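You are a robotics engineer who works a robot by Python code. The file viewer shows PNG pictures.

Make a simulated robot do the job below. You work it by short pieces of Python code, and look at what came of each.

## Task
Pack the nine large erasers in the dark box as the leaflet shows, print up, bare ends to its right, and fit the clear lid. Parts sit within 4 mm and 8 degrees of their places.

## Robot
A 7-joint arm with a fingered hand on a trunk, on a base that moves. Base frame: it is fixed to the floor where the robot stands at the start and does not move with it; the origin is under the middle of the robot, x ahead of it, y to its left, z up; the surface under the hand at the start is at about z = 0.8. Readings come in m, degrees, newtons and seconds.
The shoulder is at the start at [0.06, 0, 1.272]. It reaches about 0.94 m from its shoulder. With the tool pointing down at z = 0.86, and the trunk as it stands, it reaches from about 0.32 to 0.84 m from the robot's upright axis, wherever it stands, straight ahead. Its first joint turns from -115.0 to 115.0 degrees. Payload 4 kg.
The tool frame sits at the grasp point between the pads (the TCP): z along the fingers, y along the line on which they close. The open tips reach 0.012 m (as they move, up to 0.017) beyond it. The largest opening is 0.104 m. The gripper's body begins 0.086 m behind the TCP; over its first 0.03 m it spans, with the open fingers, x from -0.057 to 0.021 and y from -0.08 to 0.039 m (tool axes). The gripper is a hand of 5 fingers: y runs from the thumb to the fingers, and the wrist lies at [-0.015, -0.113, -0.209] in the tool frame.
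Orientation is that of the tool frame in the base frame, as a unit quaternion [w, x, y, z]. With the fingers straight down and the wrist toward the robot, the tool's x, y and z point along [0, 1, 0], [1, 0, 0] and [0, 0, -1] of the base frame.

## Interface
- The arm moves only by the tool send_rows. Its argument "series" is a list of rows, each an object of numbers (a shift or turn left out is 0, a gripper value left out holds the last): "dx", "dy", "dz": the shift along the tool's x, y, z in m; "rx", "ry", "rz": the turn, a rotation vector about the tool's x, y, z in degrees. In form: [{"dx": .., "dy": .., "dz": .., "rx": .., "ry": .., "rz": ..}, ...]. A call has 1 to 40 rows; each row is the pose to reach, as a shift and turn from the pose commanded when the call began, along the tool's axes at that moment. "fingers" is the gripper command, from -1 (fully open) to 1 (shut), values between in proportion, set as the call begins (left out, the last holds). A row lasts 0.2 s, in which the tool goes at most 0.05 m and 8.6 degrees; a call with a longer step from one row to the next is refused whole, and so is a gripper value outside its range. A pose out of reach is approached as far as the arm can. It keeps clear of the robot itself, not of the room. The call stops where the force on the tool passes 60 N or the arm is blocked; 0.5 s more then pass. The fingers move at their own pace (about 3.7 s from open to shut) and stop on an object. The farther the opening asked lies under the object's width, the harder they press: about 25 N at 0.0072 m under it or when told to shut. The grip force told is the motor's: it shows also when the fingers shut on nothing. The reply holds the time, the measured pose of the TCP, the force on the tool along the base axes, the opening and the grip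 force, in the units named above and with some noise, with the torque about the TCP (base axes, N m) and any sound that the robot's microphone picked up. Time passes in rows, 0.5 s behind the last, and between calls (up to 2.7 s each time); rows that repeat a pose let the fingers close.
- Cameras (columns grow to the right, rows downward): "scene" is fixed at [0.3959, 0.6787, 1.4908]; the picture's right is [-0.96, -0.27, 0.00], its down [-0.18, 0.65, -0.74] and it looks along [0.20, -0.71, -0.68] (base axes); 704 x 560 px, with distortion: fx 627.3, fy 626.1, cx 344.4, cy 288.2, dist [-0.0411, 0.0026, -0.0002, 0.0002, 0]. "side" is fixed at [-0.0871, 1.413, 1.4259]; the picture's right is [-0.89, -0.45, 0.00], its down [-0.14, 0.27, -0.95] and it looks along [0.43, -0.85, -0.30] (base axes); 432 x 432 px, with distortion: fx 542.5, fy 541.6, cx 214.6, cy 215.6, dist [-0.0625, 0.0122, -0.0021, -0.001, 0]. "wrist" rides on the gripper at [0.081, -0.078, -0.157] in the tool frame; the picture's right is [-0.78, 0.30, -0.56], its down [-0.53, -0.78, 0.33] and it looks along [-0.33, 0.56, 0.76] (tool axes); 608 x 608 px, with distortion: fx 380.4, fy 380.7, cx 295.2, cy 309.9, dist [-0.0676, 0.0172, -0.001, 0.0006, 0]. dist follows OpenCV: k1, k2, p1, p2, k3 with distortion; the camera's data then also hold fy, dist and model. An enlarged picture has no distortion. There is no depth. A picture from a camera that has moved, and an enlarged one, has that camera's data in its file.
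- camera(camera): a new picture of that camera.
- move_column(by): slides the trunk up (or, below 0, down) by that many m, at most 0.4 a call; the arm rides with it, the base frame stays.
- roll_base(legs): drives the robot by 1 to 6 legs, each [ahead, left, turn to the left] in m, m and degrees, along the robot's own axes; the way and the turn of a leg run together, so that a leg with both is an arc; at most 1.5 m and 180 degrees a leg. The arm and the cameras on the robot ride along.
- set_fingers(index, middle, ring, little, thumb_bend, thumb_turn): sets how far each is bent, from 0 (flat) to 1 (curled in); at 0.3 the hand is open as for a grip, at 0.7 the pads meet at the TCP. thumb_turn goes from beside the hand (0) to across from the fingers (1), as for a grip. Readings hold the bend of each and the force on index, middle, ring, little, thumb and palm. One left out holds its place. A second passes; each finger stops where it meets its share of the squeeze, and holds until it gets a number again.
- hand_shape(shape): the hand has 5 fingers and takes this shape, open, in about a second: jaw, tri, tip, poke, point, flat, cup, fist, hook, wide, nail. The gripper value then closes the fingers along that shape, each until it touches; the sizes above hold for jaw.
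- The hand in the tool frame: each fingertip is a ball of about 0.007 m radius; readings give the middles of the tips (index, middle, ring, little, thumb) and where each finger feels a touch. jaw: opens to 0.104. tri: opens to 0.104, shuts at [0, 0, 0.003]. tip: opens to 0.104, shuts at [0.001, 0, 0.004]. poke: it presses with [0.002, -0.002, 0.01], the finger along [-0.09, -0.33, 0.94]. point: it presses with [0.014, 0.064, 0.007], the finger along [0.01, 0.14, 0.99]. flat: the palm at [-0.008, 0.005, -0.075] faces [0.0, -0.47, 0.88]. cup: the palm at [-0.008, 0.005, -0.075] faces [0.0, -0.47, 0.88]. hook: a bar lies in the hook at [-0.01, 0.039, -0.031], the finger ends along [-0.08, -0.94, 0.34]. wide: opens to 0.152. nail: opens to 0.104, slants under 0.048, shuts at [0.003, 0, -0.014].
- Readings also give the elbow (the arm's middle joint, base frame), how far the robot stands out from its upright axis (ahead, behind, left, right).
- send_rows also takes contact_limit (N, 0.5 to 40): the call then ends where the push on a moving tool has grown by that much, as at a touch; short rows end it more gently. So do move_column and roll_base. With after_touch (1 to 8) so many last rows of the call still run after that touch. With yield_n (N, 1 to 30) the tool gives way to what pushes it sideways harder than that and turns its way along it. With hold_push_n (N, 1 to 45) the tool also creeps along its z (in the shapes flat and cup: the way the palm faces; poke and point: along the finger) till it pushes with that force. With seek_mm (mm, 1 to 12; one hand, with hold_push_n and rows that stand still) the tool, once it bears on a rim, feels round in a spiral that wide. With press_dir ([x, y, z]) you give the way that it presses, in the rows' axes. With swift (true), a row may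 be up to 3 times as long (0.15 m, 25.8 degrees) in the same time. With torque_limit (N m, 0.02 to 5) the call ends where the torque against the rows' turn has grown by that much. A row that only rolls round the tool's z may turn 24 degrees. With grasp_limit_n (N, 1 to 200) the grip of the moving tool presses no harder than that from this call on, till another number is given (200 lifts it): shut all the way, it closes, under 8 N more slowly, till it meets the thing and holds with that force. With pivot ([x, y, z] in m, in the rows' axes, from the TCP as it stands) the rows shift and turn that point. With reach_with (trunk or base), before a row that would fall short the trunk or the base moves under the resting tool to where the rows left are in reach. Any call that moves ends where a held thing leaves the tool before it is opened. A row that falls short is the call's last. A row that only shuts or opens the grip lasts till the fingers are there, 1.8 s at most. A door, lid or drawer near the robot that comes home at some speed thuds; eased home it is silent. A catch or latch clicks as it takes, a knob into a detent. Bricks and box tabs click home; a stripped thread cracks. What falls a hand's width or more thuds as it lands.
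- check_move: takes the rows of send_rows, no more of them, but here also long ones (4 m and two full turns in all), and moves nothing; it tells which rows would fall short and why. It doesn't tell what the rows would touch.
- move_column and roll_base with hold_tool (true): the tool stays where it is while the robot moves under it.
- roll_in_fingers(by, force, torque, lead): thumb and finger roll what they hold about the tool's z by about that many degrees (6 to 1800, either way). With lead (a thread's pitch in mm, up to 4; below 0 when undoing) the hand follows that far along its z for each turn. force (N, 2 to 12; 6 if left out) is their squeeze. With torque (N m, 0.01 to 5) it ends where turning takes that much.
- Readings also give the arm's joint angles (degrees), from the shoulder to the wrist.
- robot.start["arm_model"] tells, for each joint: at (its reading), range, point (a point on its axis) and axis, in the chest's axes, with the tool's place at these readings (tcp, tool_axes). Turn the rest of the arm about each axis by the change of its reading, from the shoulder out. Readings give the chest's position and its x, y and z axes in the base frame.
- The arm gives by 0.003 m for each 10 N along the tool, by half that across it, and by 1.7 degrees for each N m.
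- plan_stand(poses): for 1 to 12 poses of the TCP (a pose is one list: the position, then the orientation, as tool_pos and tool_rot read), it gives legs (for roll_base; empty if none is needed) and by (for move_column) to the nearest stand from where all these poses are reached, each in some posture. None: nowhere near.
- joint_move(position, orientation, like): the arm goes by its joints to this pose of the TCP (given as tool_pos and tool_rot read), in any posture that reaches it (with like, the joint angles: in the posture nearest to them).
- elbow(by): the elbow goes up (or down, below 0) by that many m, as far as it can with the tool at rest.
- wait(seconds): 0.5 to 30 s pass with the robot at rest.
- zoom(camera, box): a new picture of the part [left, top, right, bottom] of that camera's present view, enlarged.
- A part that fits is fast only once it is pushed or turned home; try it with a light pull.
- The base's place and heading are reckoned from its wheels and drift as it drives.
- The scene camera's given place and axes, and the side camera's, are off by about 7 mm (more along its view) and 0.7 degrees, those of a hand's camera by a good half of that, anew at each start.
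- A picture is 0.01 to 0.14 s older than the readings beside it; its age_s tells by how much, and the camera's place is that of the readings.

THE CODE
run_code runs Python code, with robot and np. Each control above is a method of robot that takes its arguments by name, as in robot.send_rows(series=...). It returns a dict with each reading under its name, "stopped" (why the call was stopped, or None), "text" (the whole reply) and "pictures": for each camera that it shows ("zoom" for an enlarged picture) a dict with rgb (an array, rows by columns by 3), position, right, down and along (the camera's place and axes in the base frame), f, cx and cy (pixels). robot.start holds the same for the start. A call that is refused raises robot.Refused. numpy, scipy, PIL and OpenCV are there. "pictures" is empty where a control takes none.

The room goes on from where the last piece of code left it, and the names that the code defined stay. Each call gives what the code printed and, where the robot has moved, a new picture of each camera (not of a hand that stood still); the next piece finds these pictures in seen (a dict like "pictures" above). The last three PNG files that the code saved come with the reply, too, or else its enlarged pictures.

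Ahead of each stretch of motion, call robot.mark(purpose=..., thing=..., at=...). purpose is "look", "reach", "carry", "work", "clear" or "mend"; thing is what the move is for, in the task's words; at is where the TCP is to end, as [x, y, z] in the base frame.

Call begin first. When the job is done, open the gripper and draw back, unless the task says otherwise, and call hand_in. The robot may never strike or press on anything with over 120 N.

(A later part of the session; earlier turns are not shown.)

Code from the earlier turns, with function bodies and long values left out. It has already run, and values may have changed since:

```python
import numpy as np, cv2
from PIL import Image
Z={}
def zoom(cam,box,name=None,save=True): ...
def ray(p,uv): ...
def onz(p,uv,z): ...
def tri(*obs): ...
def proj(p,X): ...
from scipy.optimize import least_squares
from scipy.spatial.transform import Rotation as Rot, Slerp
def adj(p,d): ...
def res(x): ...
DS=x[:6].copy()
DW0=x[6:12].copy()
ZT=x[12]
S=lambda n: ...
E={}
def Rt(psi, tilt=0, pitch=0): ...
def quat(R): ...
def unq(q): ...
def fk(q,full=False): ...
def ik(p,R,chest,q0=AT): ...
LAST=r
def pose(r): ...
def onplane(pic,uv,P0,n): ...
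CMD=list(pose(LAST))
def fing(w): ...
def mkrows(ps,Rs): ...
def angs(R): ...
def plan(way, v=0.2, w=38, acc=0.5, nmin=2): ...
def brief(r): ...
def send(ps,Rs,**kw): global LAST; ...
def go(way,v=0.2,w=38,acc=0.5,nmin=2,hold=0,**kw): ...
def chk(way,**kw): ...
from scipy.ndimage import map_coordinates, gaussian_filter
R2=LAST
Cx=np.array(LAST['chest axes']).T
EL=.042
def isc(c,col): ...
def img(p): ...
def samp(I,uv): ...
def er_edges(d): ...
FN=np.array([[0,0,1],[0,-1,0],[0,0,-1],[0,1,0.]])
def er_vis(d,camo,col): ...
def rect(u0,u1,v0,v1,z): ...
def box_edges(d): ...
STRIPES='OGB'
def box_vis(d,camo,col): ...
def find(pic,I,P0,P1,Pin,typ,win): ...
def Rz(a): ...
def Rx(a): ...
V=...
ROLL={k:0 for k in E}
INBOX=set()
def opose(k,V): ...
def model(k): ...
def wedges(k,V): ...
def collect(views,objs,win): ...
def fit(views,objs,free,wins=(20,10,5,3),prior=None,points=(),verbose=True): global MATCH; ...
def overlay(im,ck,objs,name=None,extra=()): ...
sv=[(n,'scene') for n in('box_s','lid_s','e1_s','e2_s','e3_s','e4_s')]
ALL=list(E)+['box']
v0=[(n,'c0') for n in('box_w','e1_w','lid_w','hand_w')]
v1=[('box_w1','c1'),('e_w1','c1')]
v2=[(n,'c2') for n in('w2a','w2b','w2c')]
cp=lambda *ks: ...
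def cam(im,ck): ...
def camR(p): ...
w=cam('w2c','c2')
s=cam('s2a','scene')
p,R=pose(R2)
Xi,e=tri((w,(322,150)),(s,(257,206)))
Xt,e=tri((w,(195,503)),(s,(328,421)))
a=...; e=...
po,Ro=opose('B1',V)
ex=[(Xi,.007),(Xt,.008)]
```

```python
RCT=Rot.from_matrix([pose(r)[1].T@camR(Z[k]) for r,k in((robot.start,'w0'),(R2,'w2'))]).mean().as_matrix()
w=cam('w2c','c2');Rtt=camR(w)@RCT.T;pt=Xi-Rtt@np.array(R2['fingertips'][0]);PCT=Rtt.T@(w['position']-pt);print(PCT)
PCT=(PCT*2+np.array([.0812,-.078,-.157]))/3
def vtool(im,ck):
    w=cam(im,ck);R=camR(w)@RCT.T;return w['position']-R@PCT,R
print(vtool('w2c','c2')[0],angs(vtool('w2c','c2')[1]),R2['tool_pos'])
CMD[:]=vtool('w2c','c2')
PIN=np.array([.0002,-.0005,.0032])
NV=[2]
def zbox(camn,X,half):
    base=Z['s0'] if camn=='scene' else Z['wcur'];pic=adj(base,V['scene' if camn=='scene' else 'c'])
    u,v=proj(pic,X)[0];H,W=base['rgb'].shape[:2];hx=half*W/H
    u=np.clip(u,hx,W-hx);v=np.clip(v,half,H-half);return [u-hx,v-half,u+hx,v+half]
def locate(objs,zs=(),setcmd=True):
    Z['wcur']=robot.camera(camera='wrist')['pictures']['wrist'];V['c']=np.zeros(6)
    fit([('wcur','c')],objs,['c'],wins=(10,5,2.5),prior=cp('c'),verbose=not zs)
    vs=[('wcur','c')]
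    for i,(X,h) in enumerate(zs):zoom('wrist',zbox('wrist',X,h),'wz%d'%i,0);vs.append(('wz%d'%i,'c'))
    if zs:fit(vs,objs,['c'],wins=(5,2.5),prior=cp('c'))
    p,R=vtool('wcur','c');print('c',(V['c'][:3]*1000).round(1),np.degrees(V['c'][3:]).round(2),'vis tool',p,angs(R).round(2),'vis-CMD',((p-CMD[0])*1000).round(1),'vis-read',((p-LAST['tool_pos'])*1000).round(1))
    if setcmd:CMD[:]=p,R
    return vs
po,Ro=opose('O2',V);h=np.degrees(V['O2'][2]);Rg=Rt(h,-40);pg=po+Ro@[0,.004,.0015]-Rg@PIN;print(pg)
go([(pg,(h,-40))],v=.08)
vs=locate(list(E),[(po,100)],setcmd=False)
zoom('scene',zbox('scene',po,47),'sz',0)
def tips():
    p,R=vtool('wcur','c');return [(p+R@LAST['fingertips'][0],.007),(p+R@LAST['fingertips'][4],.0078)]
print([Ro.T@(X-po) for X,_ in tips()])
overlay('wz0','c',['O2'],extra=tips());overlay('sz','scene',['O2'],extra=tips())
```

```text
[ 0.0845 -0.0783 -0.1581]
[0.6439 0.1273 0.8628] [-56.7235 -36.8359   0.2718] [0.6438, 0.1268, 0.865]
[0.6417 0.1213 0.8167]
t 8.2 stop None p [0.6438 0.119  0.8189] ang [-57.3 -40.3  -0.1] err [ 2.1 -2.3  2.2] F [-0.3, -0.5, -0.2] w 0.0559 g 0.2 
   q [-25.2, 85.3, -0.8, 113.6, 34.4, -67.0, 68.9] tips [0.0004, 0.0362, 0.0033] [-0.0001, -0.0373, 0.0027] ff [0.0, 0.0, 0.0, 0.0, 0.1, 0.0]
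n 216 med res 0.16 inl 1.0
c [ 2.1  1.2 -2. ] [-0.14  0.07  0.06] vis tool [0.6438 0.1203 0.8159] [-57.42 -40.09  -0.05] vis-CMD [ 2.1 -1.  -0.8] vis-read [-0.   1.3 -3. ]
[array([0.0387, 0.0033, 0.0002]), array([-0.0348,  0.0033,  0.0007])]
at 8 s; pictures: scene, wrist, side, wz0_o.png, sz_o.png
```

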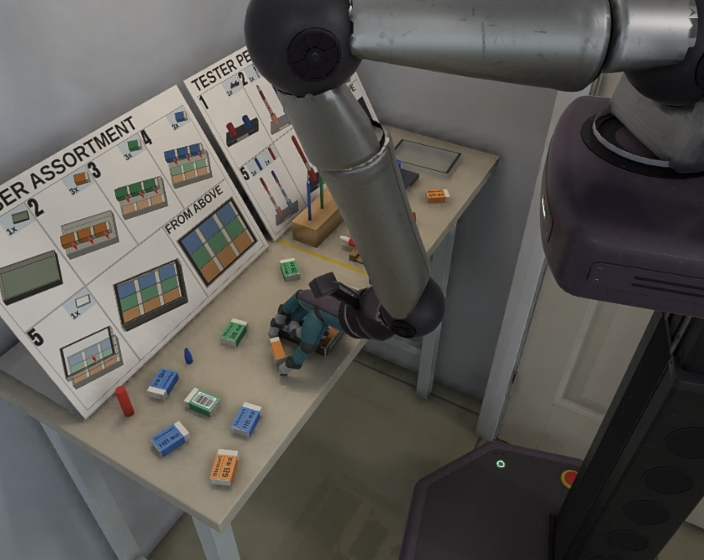

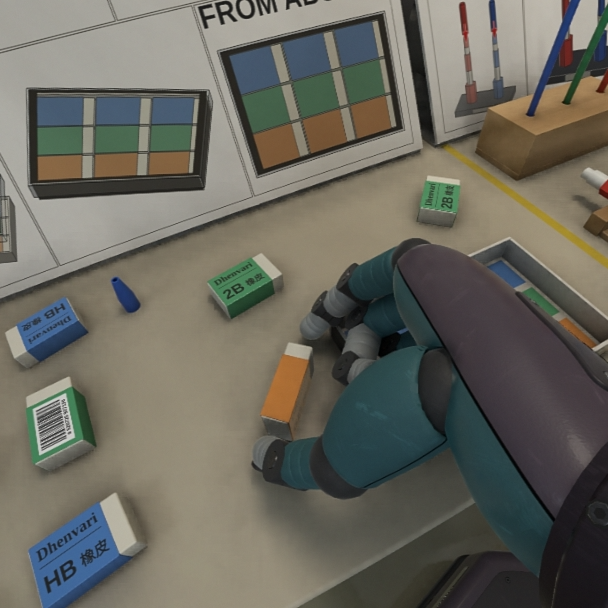

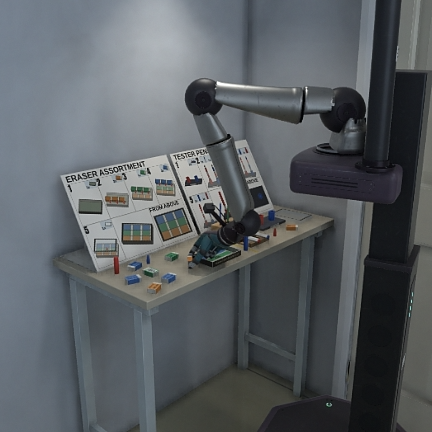

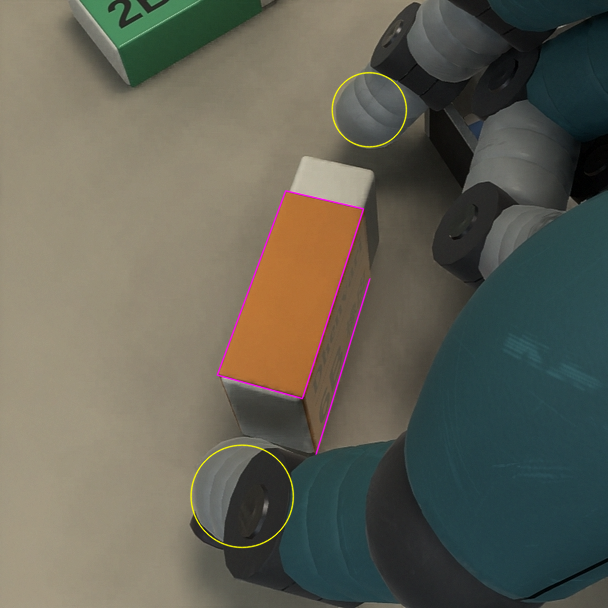

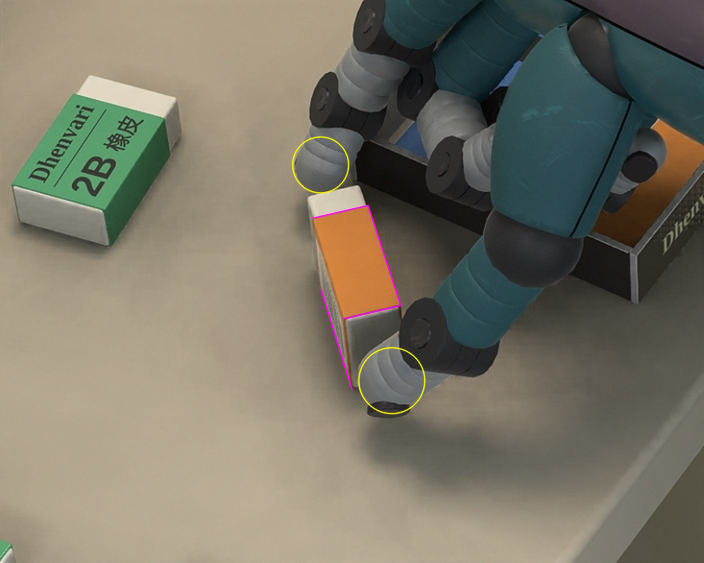

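```python
CMD[:]=vtool('wcur','c')
r=go([(pg,(h,-40))],hold=4,fingers=1,grasp_limit_n=8);print(r['text'])
OTH=[k for k in E if k!='O2']
vs=locate(OTH,[(po,100)],setcmd=False)
zoom('scene',zbox('scene',po,47),'sz',0)
V['O2']=np.r_[po,Rot.from_matrix(Ro).as_rotvec()]
fit(vs[1:]+[('sz','scene')],['O2'],['O2'],wins=(12,6,3))
def inhand(k):
    p,R=vtool('wcur','c');a,b=opose(k,V);print('tips in obj',[(b.T@(X-a)*1000).round(1) for X,_ in tips()],'obj',a,Rot.from_matrix(b).as_euler('ZYX',degrees=True).round(1));return R.T@(a-p),R.T@b
G=inhand('O2')
overlay('wz0','c',['O2'],extra=tips());overlay('sz','scene',['O2'],extra=tips())
```

```text
t 9.9 stop None p [0.6435 0.1201 0.82  ] ang [-57.3 -40.2  -0.1] err [ 1.8 -1.2  3.3] F [0.4, -0.4, -0.3] w 0.0368 g 7.6 
   q [-25.3, 85.2, -0.7, 113.8, 34.6, -67.1, 68.9] tips [0.0005, 0.0246, 0.0044] [0.0003, -0.0267, 0.0024] ff [6.7, 0.0, 0.0, 0.1, 6.8, 0.1]
t: 9.9
tool_pos: [0.6435, 0.1201, 0.82]
tool_rot: [-0.096, 0.901, 0.264, 0.33]
wrist_force: [0.4, -0.4, -0.3]
mean force: [0.03, 0.01, 0.66]
wrist_torque: [0.02, 0.0, 0.03]
gripper_width: 0.0368
grasp_force: 7.6
shape: tip
bend: [0.56, 0.98, 0.99, 1.0, 0.55, 1.0]
finger forces: [6.7, 0.0, 0.0, 0.1, 6.8, 0.1]
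fingertips: [[0.0005, 0.0246, 0.0044], [-0.0086, -0.0043, -0.0537], [-0.0251, -0.0068, -0.0608], [-0.0362, -0.007, -0.0668], [0.0003, -0.0267, 0.0024]]
touch: [[0.0004, 0.0198, 0.0043], -, -, -, [-0.0001, -0.0221, 0.0033]]
joint angles: [-25.3, 85.2, -0.7, 113.8, 34.6, -67.1, 68.9]
elbow: [0.5558, 0.1888, 1.2993]
joints allow a turn about the tool's z of: [200.0, -60.0]
trunk travel left (down, up): [-0.852, 0.138]
robot x, y, heading: [0.183, 0.038, 0.2]
stands out: [0.486, 0.276, 0.276, 0.276]
chest position: [0.1842, 0.0429, 1.2715]
chest axes: [[1.0, -0.0025, -0.0015], [0.0025, 1.0, -0.0013], [0.0015, 0.0013, 1.0]]
n 170 med res 0.18 inl 1.0
c [ 1.2  1.9 -1.6] [-0.15  0.12  0.  ] vis tool [0.6424 0.1212 0.817 ] [-57.46 -39.99   0.  ] vis-CMD [ 0.7 -0.1  0.2] vis-read [-1.1  1.1 -3. ]
n 67 med res 0.26 inl 0.94
tips in obj [array([24.8,  3. , -0.8]), array([-26.5,   4.4,   0.4])] obj [0.6439 0.1224 0.811 ] [-57.   -0.1  83.7]
at 10 s; pictures: scene, wrist, side, wz0_o.png, sz_o.png
```

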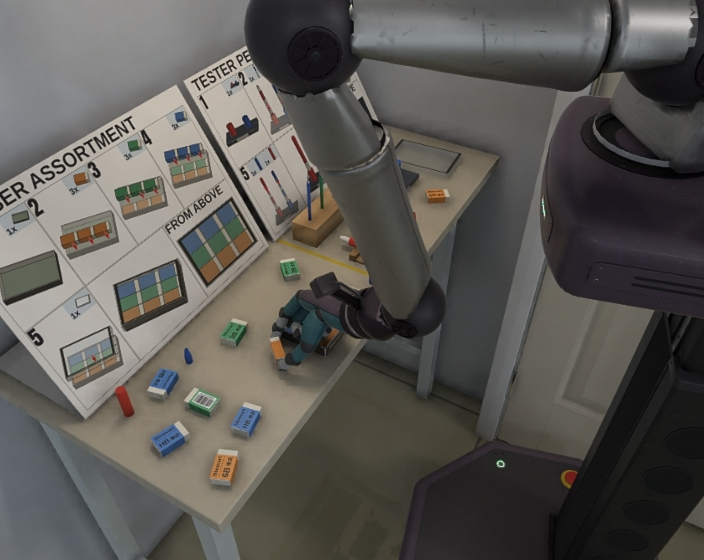

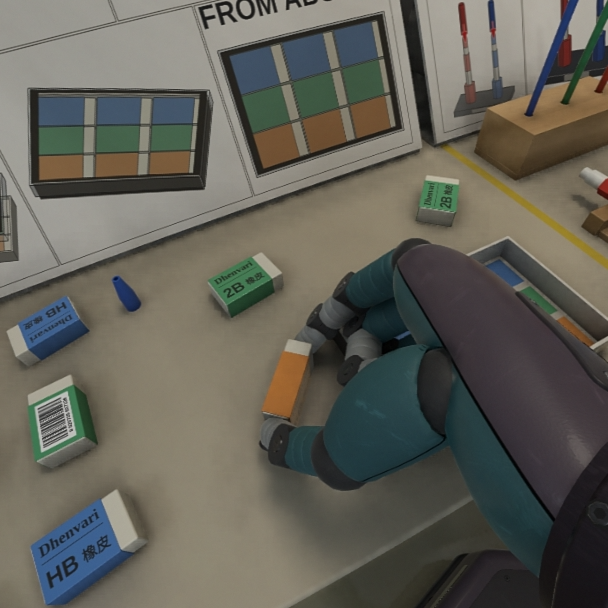

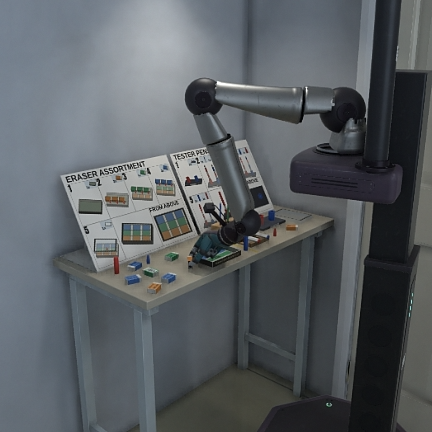

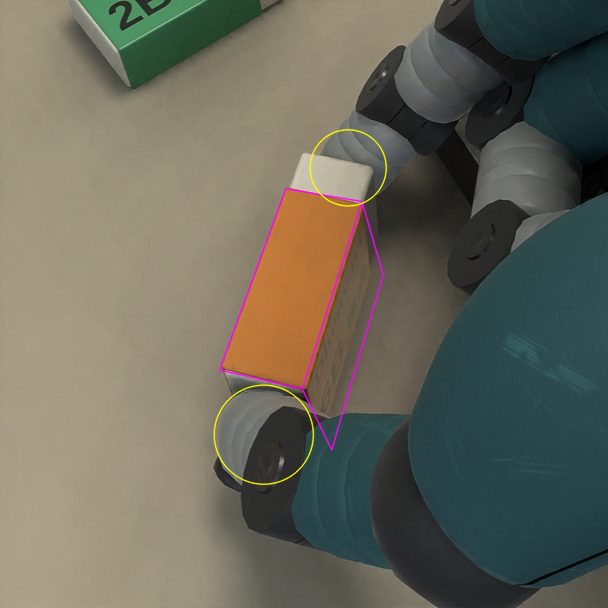

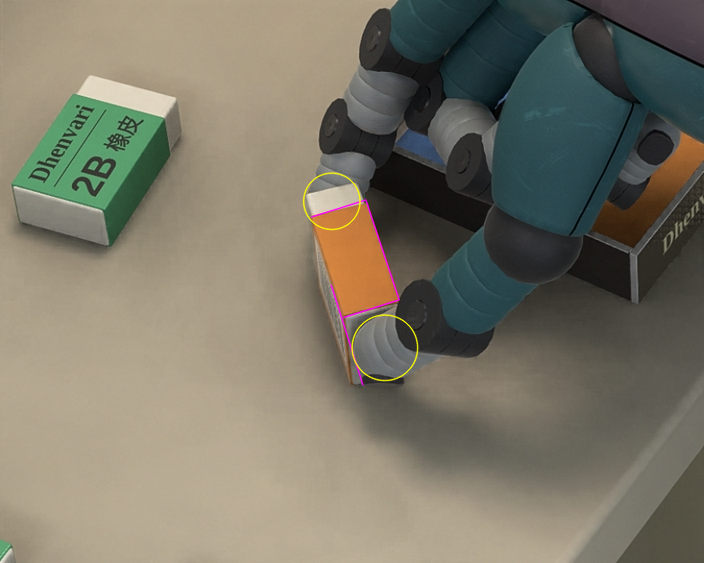

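```python
def isc(c,col):
    r,g,b=c[...,0]+1,c[...,1]+1,c[...,2]+1
    if col=='O':return (r>1.22*g)&(g>1.28*b)&(r>30)
    if col=='G':return (g>1.2*r)&(g>1.2*b)&(g>22)
    if col=='B':return (b>1.4*r)&(b>1.22*g)&(b>30)
V['O2']=np.r_[po+[0,0,.001],Rot.from_matrix(Ro).as_rotvec()]
fit(vs[1:]+[('sz','scene')],['O2'],['O2'],wins=(6,4,3));G=inhand('O2')
def slot(u,v,dz=0):
    pb,Rb=opose('box',V);return pb+Rb@[u,v,V['bd'][4]+V['ed'][2]/2+dz],Rb
def toolfor(p,R,G):
    Rt_=R@G[1].T;return p-Rt_@G[0],angs(Rt_)
pq,aq=toolfor(*slot(0,-.0255,.022),G);print(pq,aq)
aq[1]=min(aq[1],50)
way=[(CMD[0]+[0,0,.055],(-58,-36)),(np.r_[.61,.075,.89],(-85,10)),(pq+[0,0,.03],aq),(pq,aq)]
chk(way)
robot.mark(purpose='carry',thing='orange eraser',at=list(map(float,pq-[0,0,.022])))
r=go(way)
```

```text
n 84 med res 0.15 inl 0.99
tips in obj [array([24.6,  3.4,  0.4]), array([-26.7,   5. ,   1.2])] obj [0.6452 0.123  0.8104] [-56.8  -0.2  90.5]
[0.5858 0.0305 0.8319] [-105.7604   50.4837   -1.04  ]
17 every row is in reach
fingertips at the last pose, as now bent (base frame): [[0.576, 0.006, 0.833], [0.621, 0.024, 0.877], [0.617, 0.029, 0.894], [0.615, 0.029, 0.906], [0.59, 0.056, 0.833]]
t 13.9 stop None p [0.5846 0.0295 0.8355] ang [-105.4   49.6   -0.8] err [-1.2 -1.   3.6] F [-0.1, 0.1, -0.3] w 0.0367 g 7.9 
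   q [2.3, 88.4, 15.5, 64.0, 144.7, -90.5, -65.1] tips [0.0005, 0.0246, 0.0044] [0.0003, -0.0267, 0.0024] ff [6.8, 0.0, 0.0, 0.0, 6.8, 0.1]
at 14 s; pictures: scene, wrist, side
```

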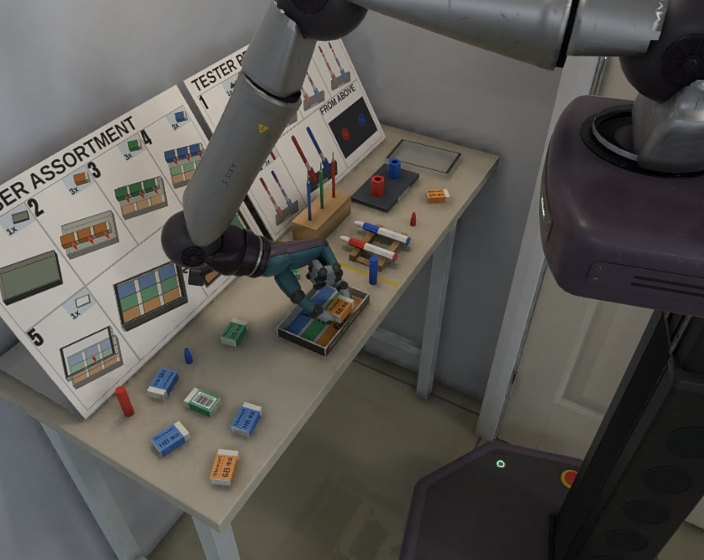

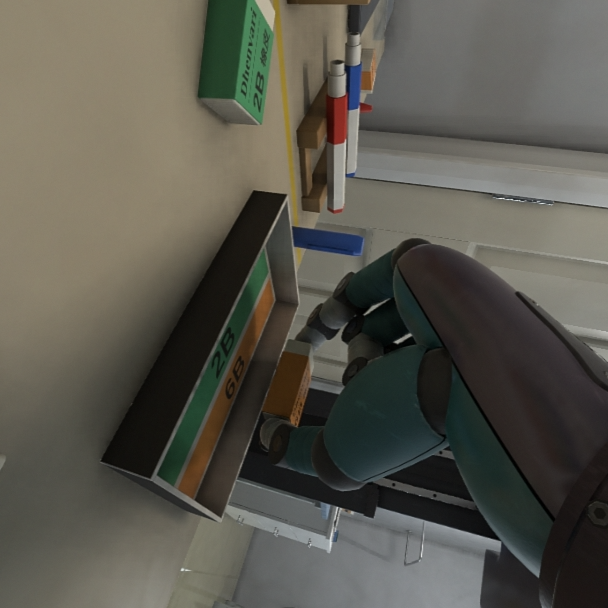

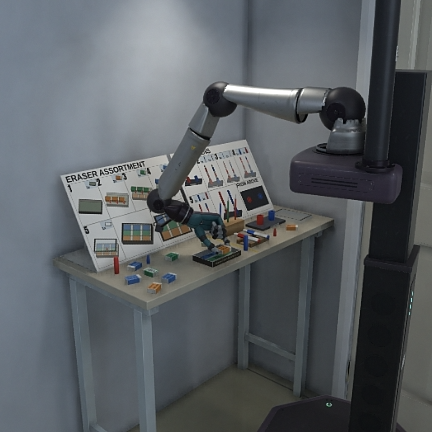

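```python
import inspect
def find(pic,I,P0,P1,Pin,typ,win):
    a,b=proj(pic,[P0,P1])
    if min((P0-pic['position'])@pic['along'],(P1-pic['position'])@pic['along'])<.03:return None
    n=int(np.clip(np.linalg.norm(b-a)/7,2,50));t=np.linspace(.1,.9,n) if np.linalg.norm(P1-P0)<.06 else np.linspace(.04,.96,n)
    X=P0+t[:,None]*(P1-P0);uv=proj(pic,X);d=(b-a)/np.linalg.norm(b-a);nn=np.array([-d[1],d[0]])
    if (proj(pic,Pin)[0]-proj(pic,(P0+P1)/2)[0])@nn>0:nn=-nn
    ok=(uv>6).all(1)&(uv[:,0]<I.shape[1]-6)&(uv[:,1]<I.shape[0]-6)
    if typ not in('rim','dark'):ok&=~hidden(X,pic['position'])
    uv=uv[ok];t=t[ok]
    if not len(t):return None
    s=np.arange(-win-3,win+3.01,.5)
    pr=sum(samp(I,uv[:,None]+s[None,:,None]*nn+k*d) for k in(-3,-1.5,0,1.5,3))/5
    g=np.zeros(pr.shape);g[:,2:-2]=pr[:,4:]-pr[:,:-4];m=np.linalg.norm(g,axis=2);ci=np.roll(pr,5,1);co=np.roll(pr,-5,1)
    if typ in'OGB':val=isc(ci,typ)&~isc(co,typ)
    elif typ in'ogb':val=isc(ci,typ.upper())&(np.linalg.norm(ci-co,axis=2)>12)
    elif typ=='rim':
        ci=np.roll(pr,3,1);val=(g.sum(2)<-12)&(ci.min(2)>50)&(np.ptp(ci,axis=2)<.22*ci.max(2))
    elif typ=='dark':val=(g.sum(2)>15)&(np.roll(pr,3,1).max(2)<75)
    else:val=np.ones(m.shape,bool)
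    pk=(m>=np.roll(m,1,1))&(m>=np.roll(m,-1,1));sc=m*val*pk*(np.abs(s)<=win)*np.exp(-.5*(s/win)**2)*(m>7)
    j=sc.argmax(1);i=np.arange(len(j));ok=sc[i,j]>0;j=np.clip(j,1,len(s)-2)
    den=m[i,j-1]-2*m[i,j]+m[i,j+1];off=s[j]+.25*(m[i,j-1]-m[i,j+1])/np.where(den<-1e-6,den,-1e9)
    if not ok.any():return None
    return t[ok],(uv+off[:,None]*nn)[ok],nn
def hit(X,o,p,R,hs):
    a=(X-p)@R;d=(o-p)@R-a;d=np.where(np.abs(d)<1e-9,1e-9,d);t1=(-hs-a)/d;t2=(hs-a)/d
    lo=np.minimum(t1,t2).max(1);hi=np.maximum(t1,t2).min(1);return (hi>np.maximum(lo,0))&(lo<1)
def hidden(X,o):
    pb,Rb=opose('box',V);L,W,H,t=V['bd'][:4];hd=np.zeros(len(X),bool)
    for sg in(-1,1):
        hd|=hit(X,o,pb+Rb@[sg*(L-t)/2,0,H/2],Rb,np.array([t/2+.0005,W/2,H/2+.0007]))|hit(X,o,pb+Rb@[0,sg*(W-t)/2,H/2],Rb,np.array([L/2,t/2+.0002,H/2+.0007]))
    for k in INBOX:hd|=hit(X,o,*opose(k,V),np.array([EL,V['ed'][1],V['ed'][2]])/2-.0002)
    return hd
def rel(k):
    pb,Rb=opose('box',V);a,b=opose(k,V);return (Rb.T@(a-pb)-[0,0,V['bd'][4]+V['ed'][2]/2])*1000,Rot.from_matrix(Rb.T@b).as_euler('ZYX',degrees=True)
def held(k,refs,setcmd=True,half=125,show=True,wins=(12,6,3)):
    global G
    pb,Rb=opose('box',V);zoom('scene',zbox('scene',pb+[0,0,.015],47),'sz',0);b0=V['box'].copy()
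    fit([('sz','scene')],['box'],['box'],wins=(5,2.5),verbose=False);print('box moved',((V['box']-b0)*[1000,1000,57.3]).round(2))
    vs=locate(refs,[(CMD[0]+CMD[1]@G[0],half)],setcmd=setcmd)
    p,R=vtool('wcur','c');V[k]=np.r_[p+R@G[0],Rot.from_matrix(R@G[1]).as_rotvec()]
    fit(vs[1:]+[('sz','scene')],[k],[k],wins=wins);print([(m[0],len(m[3])) for m in MATCH]);G=inhand(k);print('in box frame',[a.round(2) for a in rel(k)])
    if show:overlay('wz0','c',[k]+refs,extra=tips());overlay('sz','scene',[k]+refs,extra=tips())
held('O2',['box','G2'])
```

```text
box moved [0.03 0.16 0.03]
n 725 med res 0.35 inl 0.98
c [ 1.4 -0.4 -5.1] [-0.16  0.11  0.31] vis tool [0.5836 0.0293 0.8336] [-105.55   49.81   -1.21] vis-CMD [-2.2 -1.2  1.7] vis-read [-1.  -0.2 -1.9]
n 139 med res 0.25 inl 0.98
[('wz0', 72), ('sz', 67)]
tips in obj [array([24.8,  3.3,  0.1]), array([-26.5,   4.6,   0.8])] obj [0.5775 0.031  0.8307] [-104.8    0.     0.1]
in box frame [array([  1.69, -27.09,  24.02]), array([-0.06,  0.05,  0.06])]
at 14 s; pictures: wz0_o.png, sz_o.png
```

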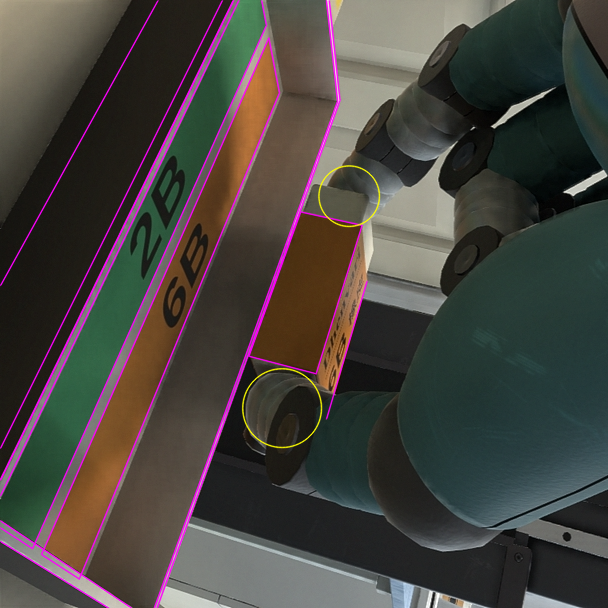

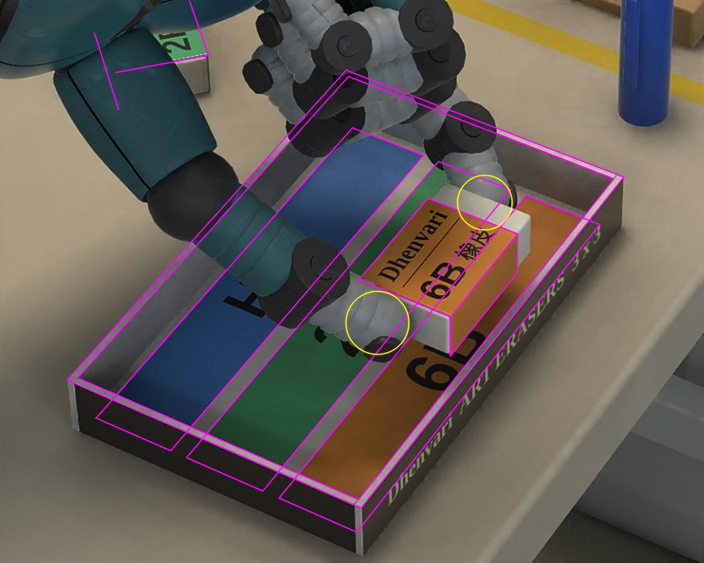

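```python
print(cam('wcur','c')['position'])
pq,aq=toolfor(*slot(0,-.0268,.002),G)
pm,_=toolfor(*slot(0,-.026,.016),G)
go([(pm,aq),(pq,aq)],v=.04,contact_limit=4)
held('O2',['box','G2'])
```

```text
[0.7721 0.0614 0.8706]
t 15.6 stop None p [0.5877 0.0308 0.813 ] ang [-105.5   49.6   -1. ] err [ 3.4 -0.   1.4] F [-0.1, -0.2, -0.7] w 0.0367 g 8.3 
   q [1.8, 92.2, 15.5, 59.8, 144.2, -90.6, -65.4] tips [0.0005, 0.0246, 0.0044] [0.0003, -0.0267, 0.0024] ff [6.8, 0.0, 0.0, 0.0, 6.7, 0.0]
box moved [ 0.01 -0.01  0.  ]
n 364 med res 0.67 inl 0.92
c [ 0.8  0.7 -5.2] [-0.04  0.08  0.28] vis tool [0.5862 0.0305 0.8103] [-105.4    49.65   -1.13] vis-CMD [ 1.9 -0.3 -1.3] vis-read [-1.5 -0.3 -2.7]
n 111 med res 0.13 inl 0.97
[('wz0', 54), ('sz', 57)]
tips in obj [array([24.7,  3.5,  0. ]), array([-26.6,   4.8,   0.8])] obj [0.58   0.0322 0.8073] [-104.6   -0.     0.3]
in box frame [array([ -0.11, -25.06,   0.66]), array([ 0.1 , -0.  ,  0.34])]
at 16 s; pictures: scene, wrist, side, wz0_o.png, sz_o.png
```

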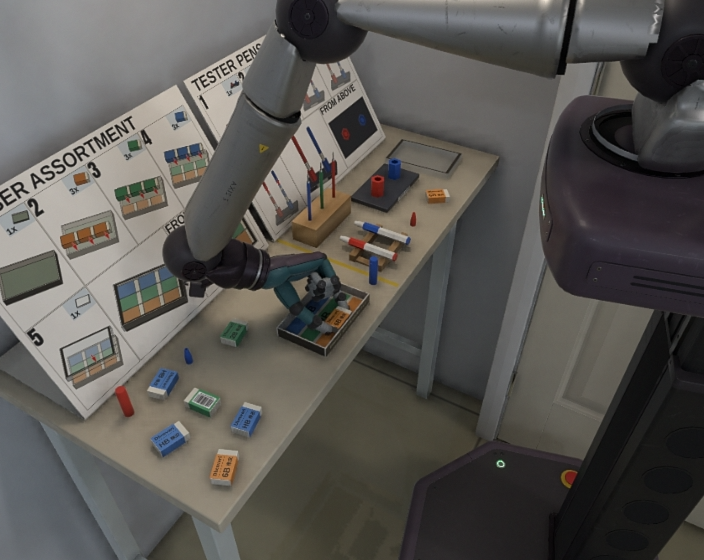

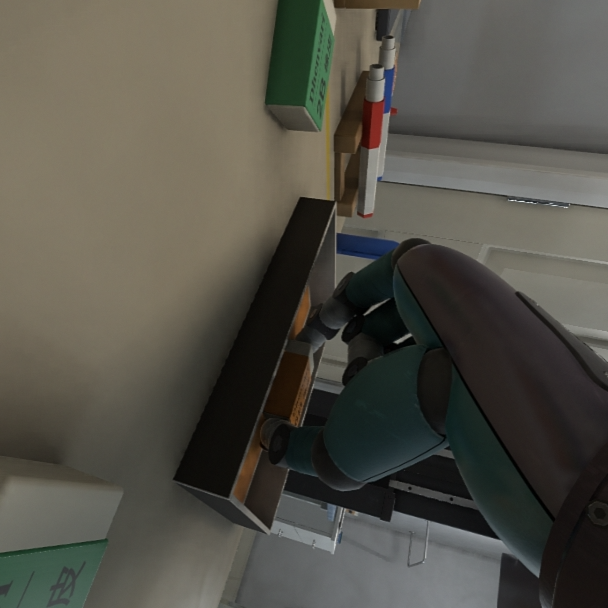

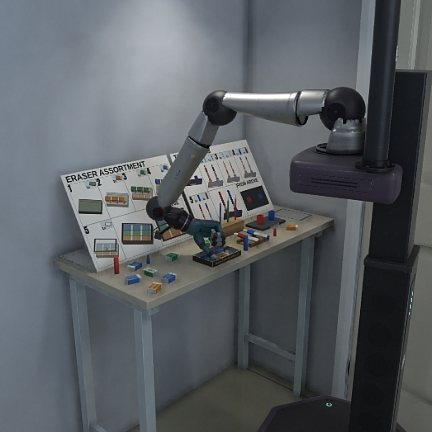

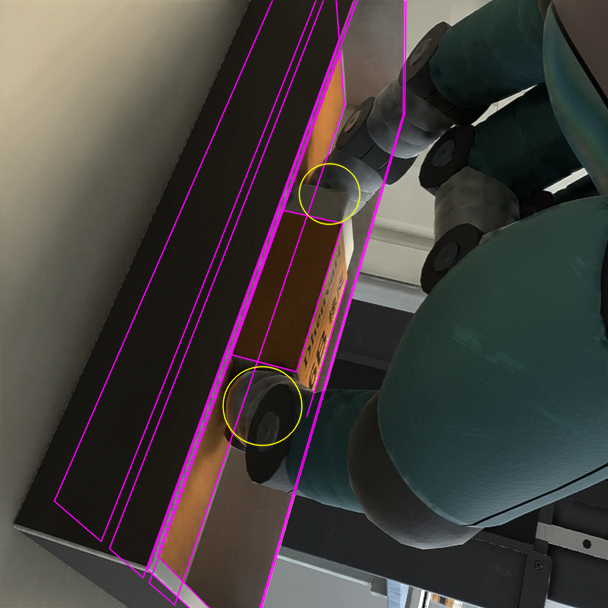

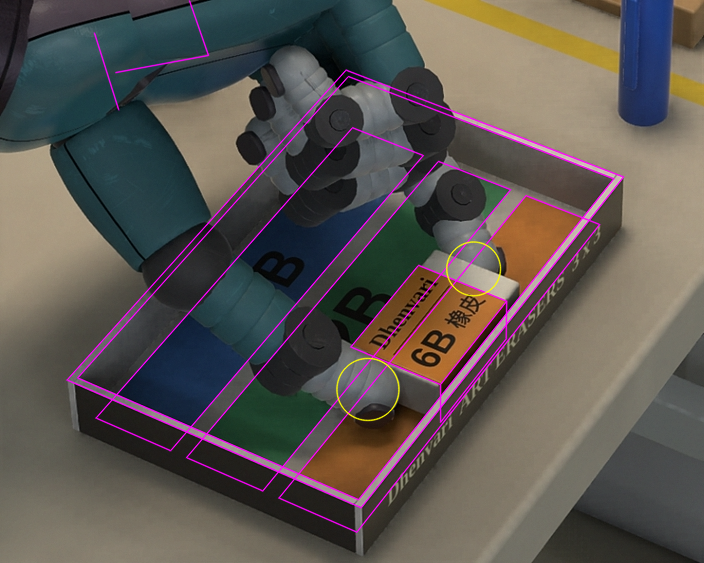

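```python
pq,aq=toolfor(*slot(0,-.0277,.0007),G)
go([(pq,aq)],v=.02)
held('O2',['box','G2'],show=False)
```

```text
t 16.8 stop None p [0.5851 0.0311 0.8137] ang [-105.9   50.1   -0.8] err [1.4 0.  3.4] F [0.6, -0.6, -0.7] w 0.0367 g 7.6 
   q [2.1, 92.4, 15.8, 59.7, 144.4, -91.0, -65.7] tips [0.0005, 0.0246, 0.0044] [0.0003, -0.0267, 0.0024] ff [6.9, 0.0, 0.0, 0.1, 6.9, 0.1]
box moved [-0.01  0.   -0.01]
n 366 med res 0.67 inl 0.91
c [ 0.7 -0.  -4.8] [-0.13 -0.02  0.32] vis tool [0.5842 0.0314 0.8106] [-105.61   50.29   -0.82] vis-CMD [0.6 0.4 0.3] vis-read [-0.9  0.3 -3.1]
n 91 med res 0.42 inl 0.95
[('wz0', 50), ('sz', 41)]
tips in obj [array([24.8,  4.5, -0.2]), array([-26.5,   4.4,   0.5])] obj [0.5777 0.0335 0.8081] [-106.6    0.2   -2.1]
in box frame [array([ -0.74, -27.51,   1.4 ]), array([-1.9 ,  0.23, -2.06])]
at 17 s; pictures: scene, wrist, side, 065_zoom.png, 067_zoom.png
```

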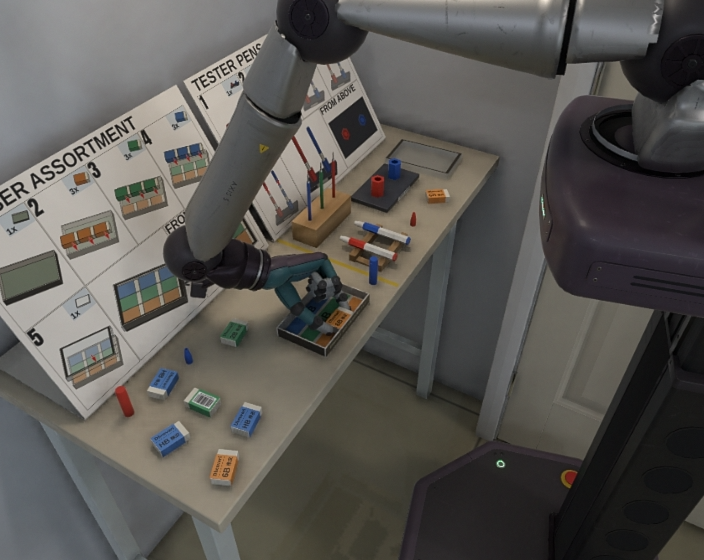

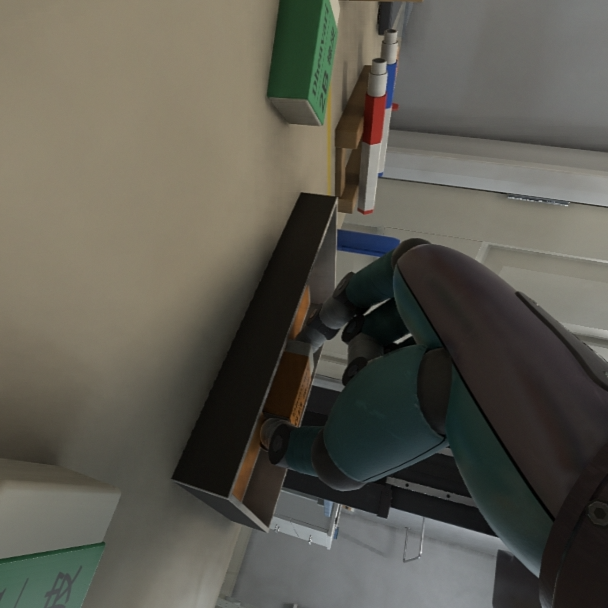

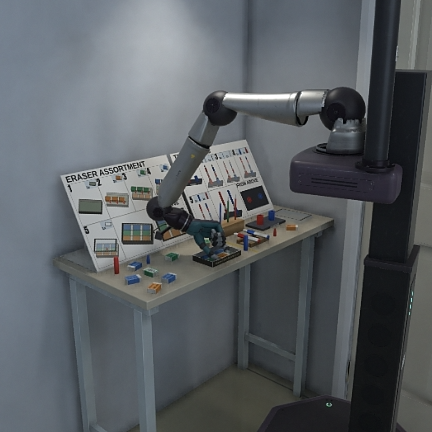

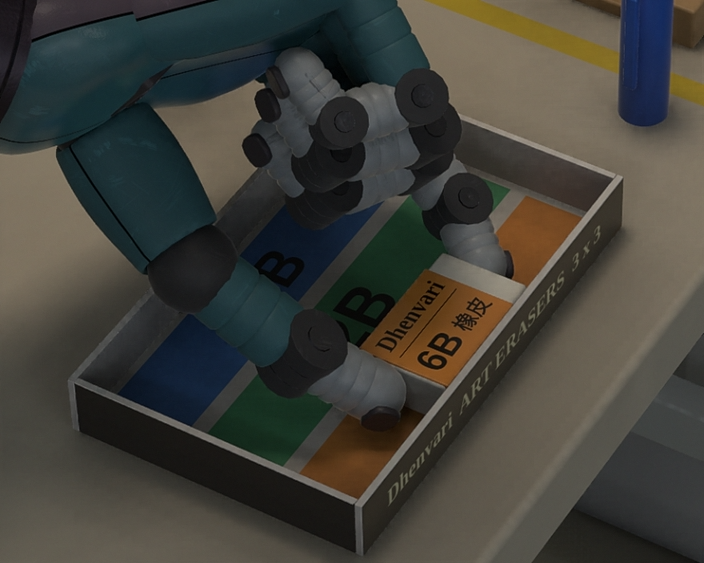

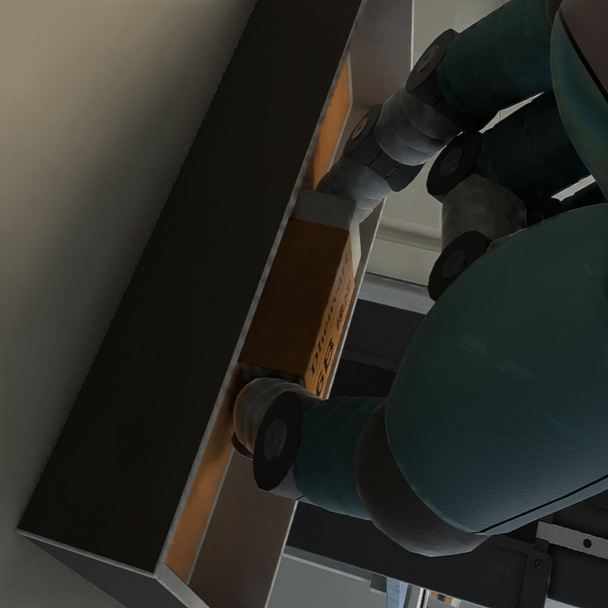

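```python
def still(n,**kw):return send([CMD[0]]*n,[CMD[1]]*n,**kw)
def grasp_pose(k,dpsi=90,hz=.0107,tilt=0):
    po,Ro=opose(k,V);psi=np.degrees(V[k][2])+dpsi;return np.r_[po[:2],V['zt'][0]+hz]-Rt(psi,tilt)@PIN,(psi,tilt)
def settle(k,u,v,views=None,wins=(10,5,2.5)):
    ROLL[k]=0;p,R=slot(u,v);V[k]=np.r_[p[:2],V['box'][2]];INBOX.add(k);survey(wins=wins)
def survey(wins=(8,4,2.5)):
    pb,Rb=opose('box',V);zoom('scene',zbox('scene',pb+[0,0,.015],47),'sb',0);b0=V['box'].copy()
    fit([('sb','scene')],['box'],['box'],wins=(6,2.5),verbose=False);print('box moved',((V['box']-b0)*[1000,1000,57.3]).round(2))
    ks=sorted(INBOX);fit([('sb','scene')],ks,ks,wins=wins)
    for j in ks:a,b=rel(j);print(j,a[:2].round(2),b[0].round(2),[len(m[3]) for m in MATCH if m[2]==j])
    overlay('sb','scene',ks)
robot.mark(purpose='clear',thing='orange eraser',at=list(map(float,CMD[0]+[0,0,.08])))
still(2,fingers=fing(.049))
pg,ag=grasp_pose('O3')
way=[(CMD[0]+[0.005,0,.085],(-105,48)),(np.r_[.53,-.08,.96],(-90,12)),(pg+[0,0.01,.13],ag),(pg+[0,0,.03],ag)]
chk(way)
robot.mark(purpose='reach',thing='orange eraser',at=list(map(float,pg)))
go(way,v=.25)
STRIPES='GB';settle('O2',0,-.0272)
```

```text
t 18.4 stop None p [0.585  0.0309 0.8137] ang [-105.9   50.1   -0.8] err [ 0.8 -0.5  3.1] F [-0.4, 0.4, 0.3] w 0.048 g 0.0 
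   q [2.1, 92.4, 15.7, 59.6, 144.4, -91.0, -65.7] tips [-0.0006, 0.0314, 0.004] [-0.0004, -0.0329, 0.0028] ff [0.0, 0.0, 0.0, 0.0, 0.0, 0.0]
17 every row is in reach
fingertips at the last pose, as now bent (base frame): [[0.495, -0.369, 0.841], [0.474, -0.339, 0.892], [0.458, -0.341, 0.901], [0.447, -0.345, 0.907], [0.472, -0.309, 0.842]]
t 22.6 stop None p [ 0.4839 -0.3376  0.8464] ang [-68.9  -0.1   0.1] err [-1.5  2.8  5.1] F [0.2, 0.7, -1.4] w 0.048 g 0.0 
   q [54.3, 67.5, -1.9, 111.0, 11.6, -35.3, 2.6] tips [-0.0006, 0.0314, 0.004] [-0.0004, -0.0329, 0.0028] ff [0.0, 0.0, 0.0, 0.0, 0.1, 0.0]
box moved [ 0.01 -0.04 -0.01]
n 41 med res 0.22 inl 1.0
O2 [ -0.11 -27.55] -0.44 [41]
at 23 s; pictures: scene, wrist, side, sb_o.png
```

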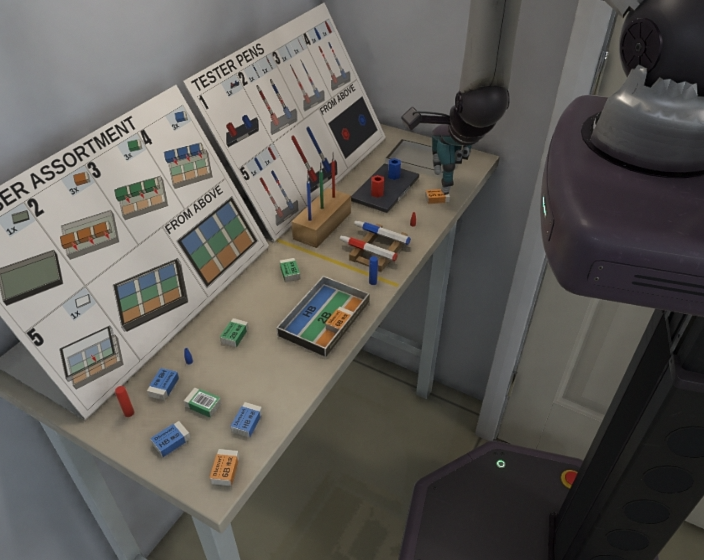

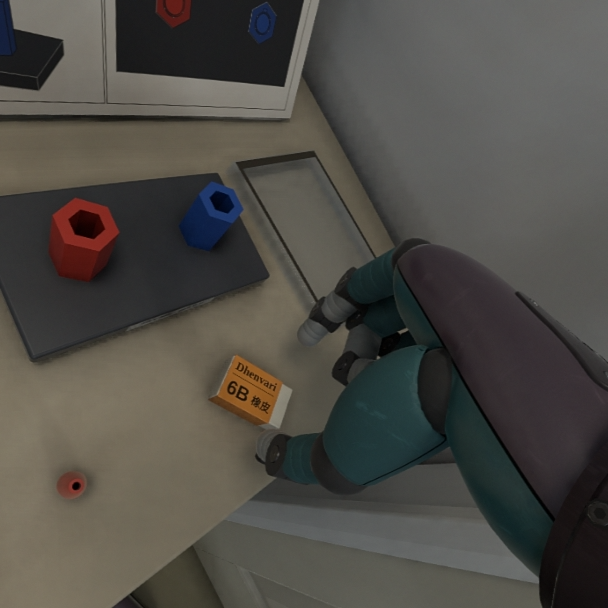

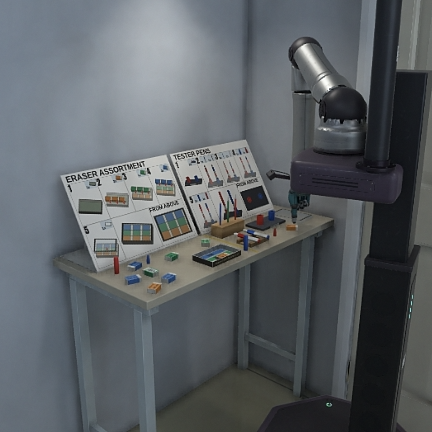

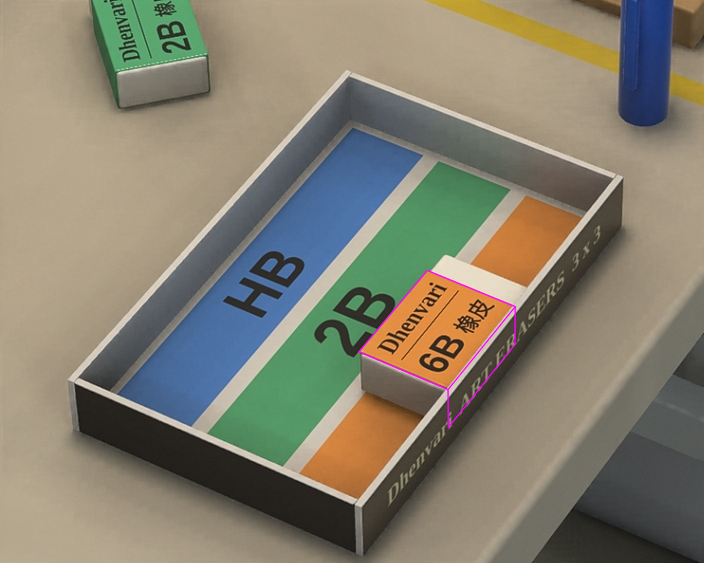

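```python
cp=lambda *ks:(lambda U:np.concatenate([U[k]/np.r_[[.003]*3,[.002]*3] for k in ks]))
po,Ro=opose('O3',V);locate(['O3'],[(po,70)])
zoom('wrist',[215,135,395,315],'lid_w3');V['c3']=V['c'].copy()
def descend(k,refs,pg,ag,**kw):
    go([(pg+[0,0,.012],ag),(pg,ag)],v=.06,**kw)
    po,Ro=opose(k,V);locate(refs,[(po,90)]);print('tips in obj',[(Ro.T@(X-po)*1000).round(1) for X,_ in tips()])
    zoom('scene',zbox('scene',po,47),'sz',0);overlay('wz0','c',[k],extra=tips());overlay('sz','scene',[k],extra=tips())
descend('O3',['O3'],pg,ag,fingers=fing(.036))
```

```text
n 205 med res 0.12 inl 0.97
c [ 0.4 -4.9 -2.8] [-0.01  0.    0.01] vis tool [ 0.4824 -0.3425  0.8432] [-68.9   -0.17  -0.01] vis-CMD [-3.1 -2.1  2. ] vis-read [-1.5 -4.9 -3.2]
t 24.2 stop None p [ 0.4867 -0.3392  0.8144] ang [-68.9  -0.1   0.1] err [1.3 1.2 3.1] F [-0.2, -0.6, 0.4] w 0.0345 g 0.0 
   q [53.9, 73.0, -1.8, 107.1, 11.9, -36.8, 3.0] tips [0.0004, 0.025, 0.0045] [-0.0001, -0.0252, 0.0029] ff [0.1, 0.0, 0.0, 0.0, 0.1, 0.1]
n 173 med res 0.11 inl 0.96
c [ 0.9 -3.3 -3. ] [ 0.01 -0.    0.03] vis tool [ 0.486  -0.3419  0.8111] [-68.93  -0.08  -0.  ] vis-CMD [ 0.5 -1.5 -0.2] vis-read [-0.7 -2.7 -3.3]
tips in obj [array([-0.1, 27.1,  2.3]), array([  0.3, -23.1,   3.9])]
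at 24 s; pictures: scene, wrist, side, lid_w3.png, wz0_o.png, sz_o.png
```

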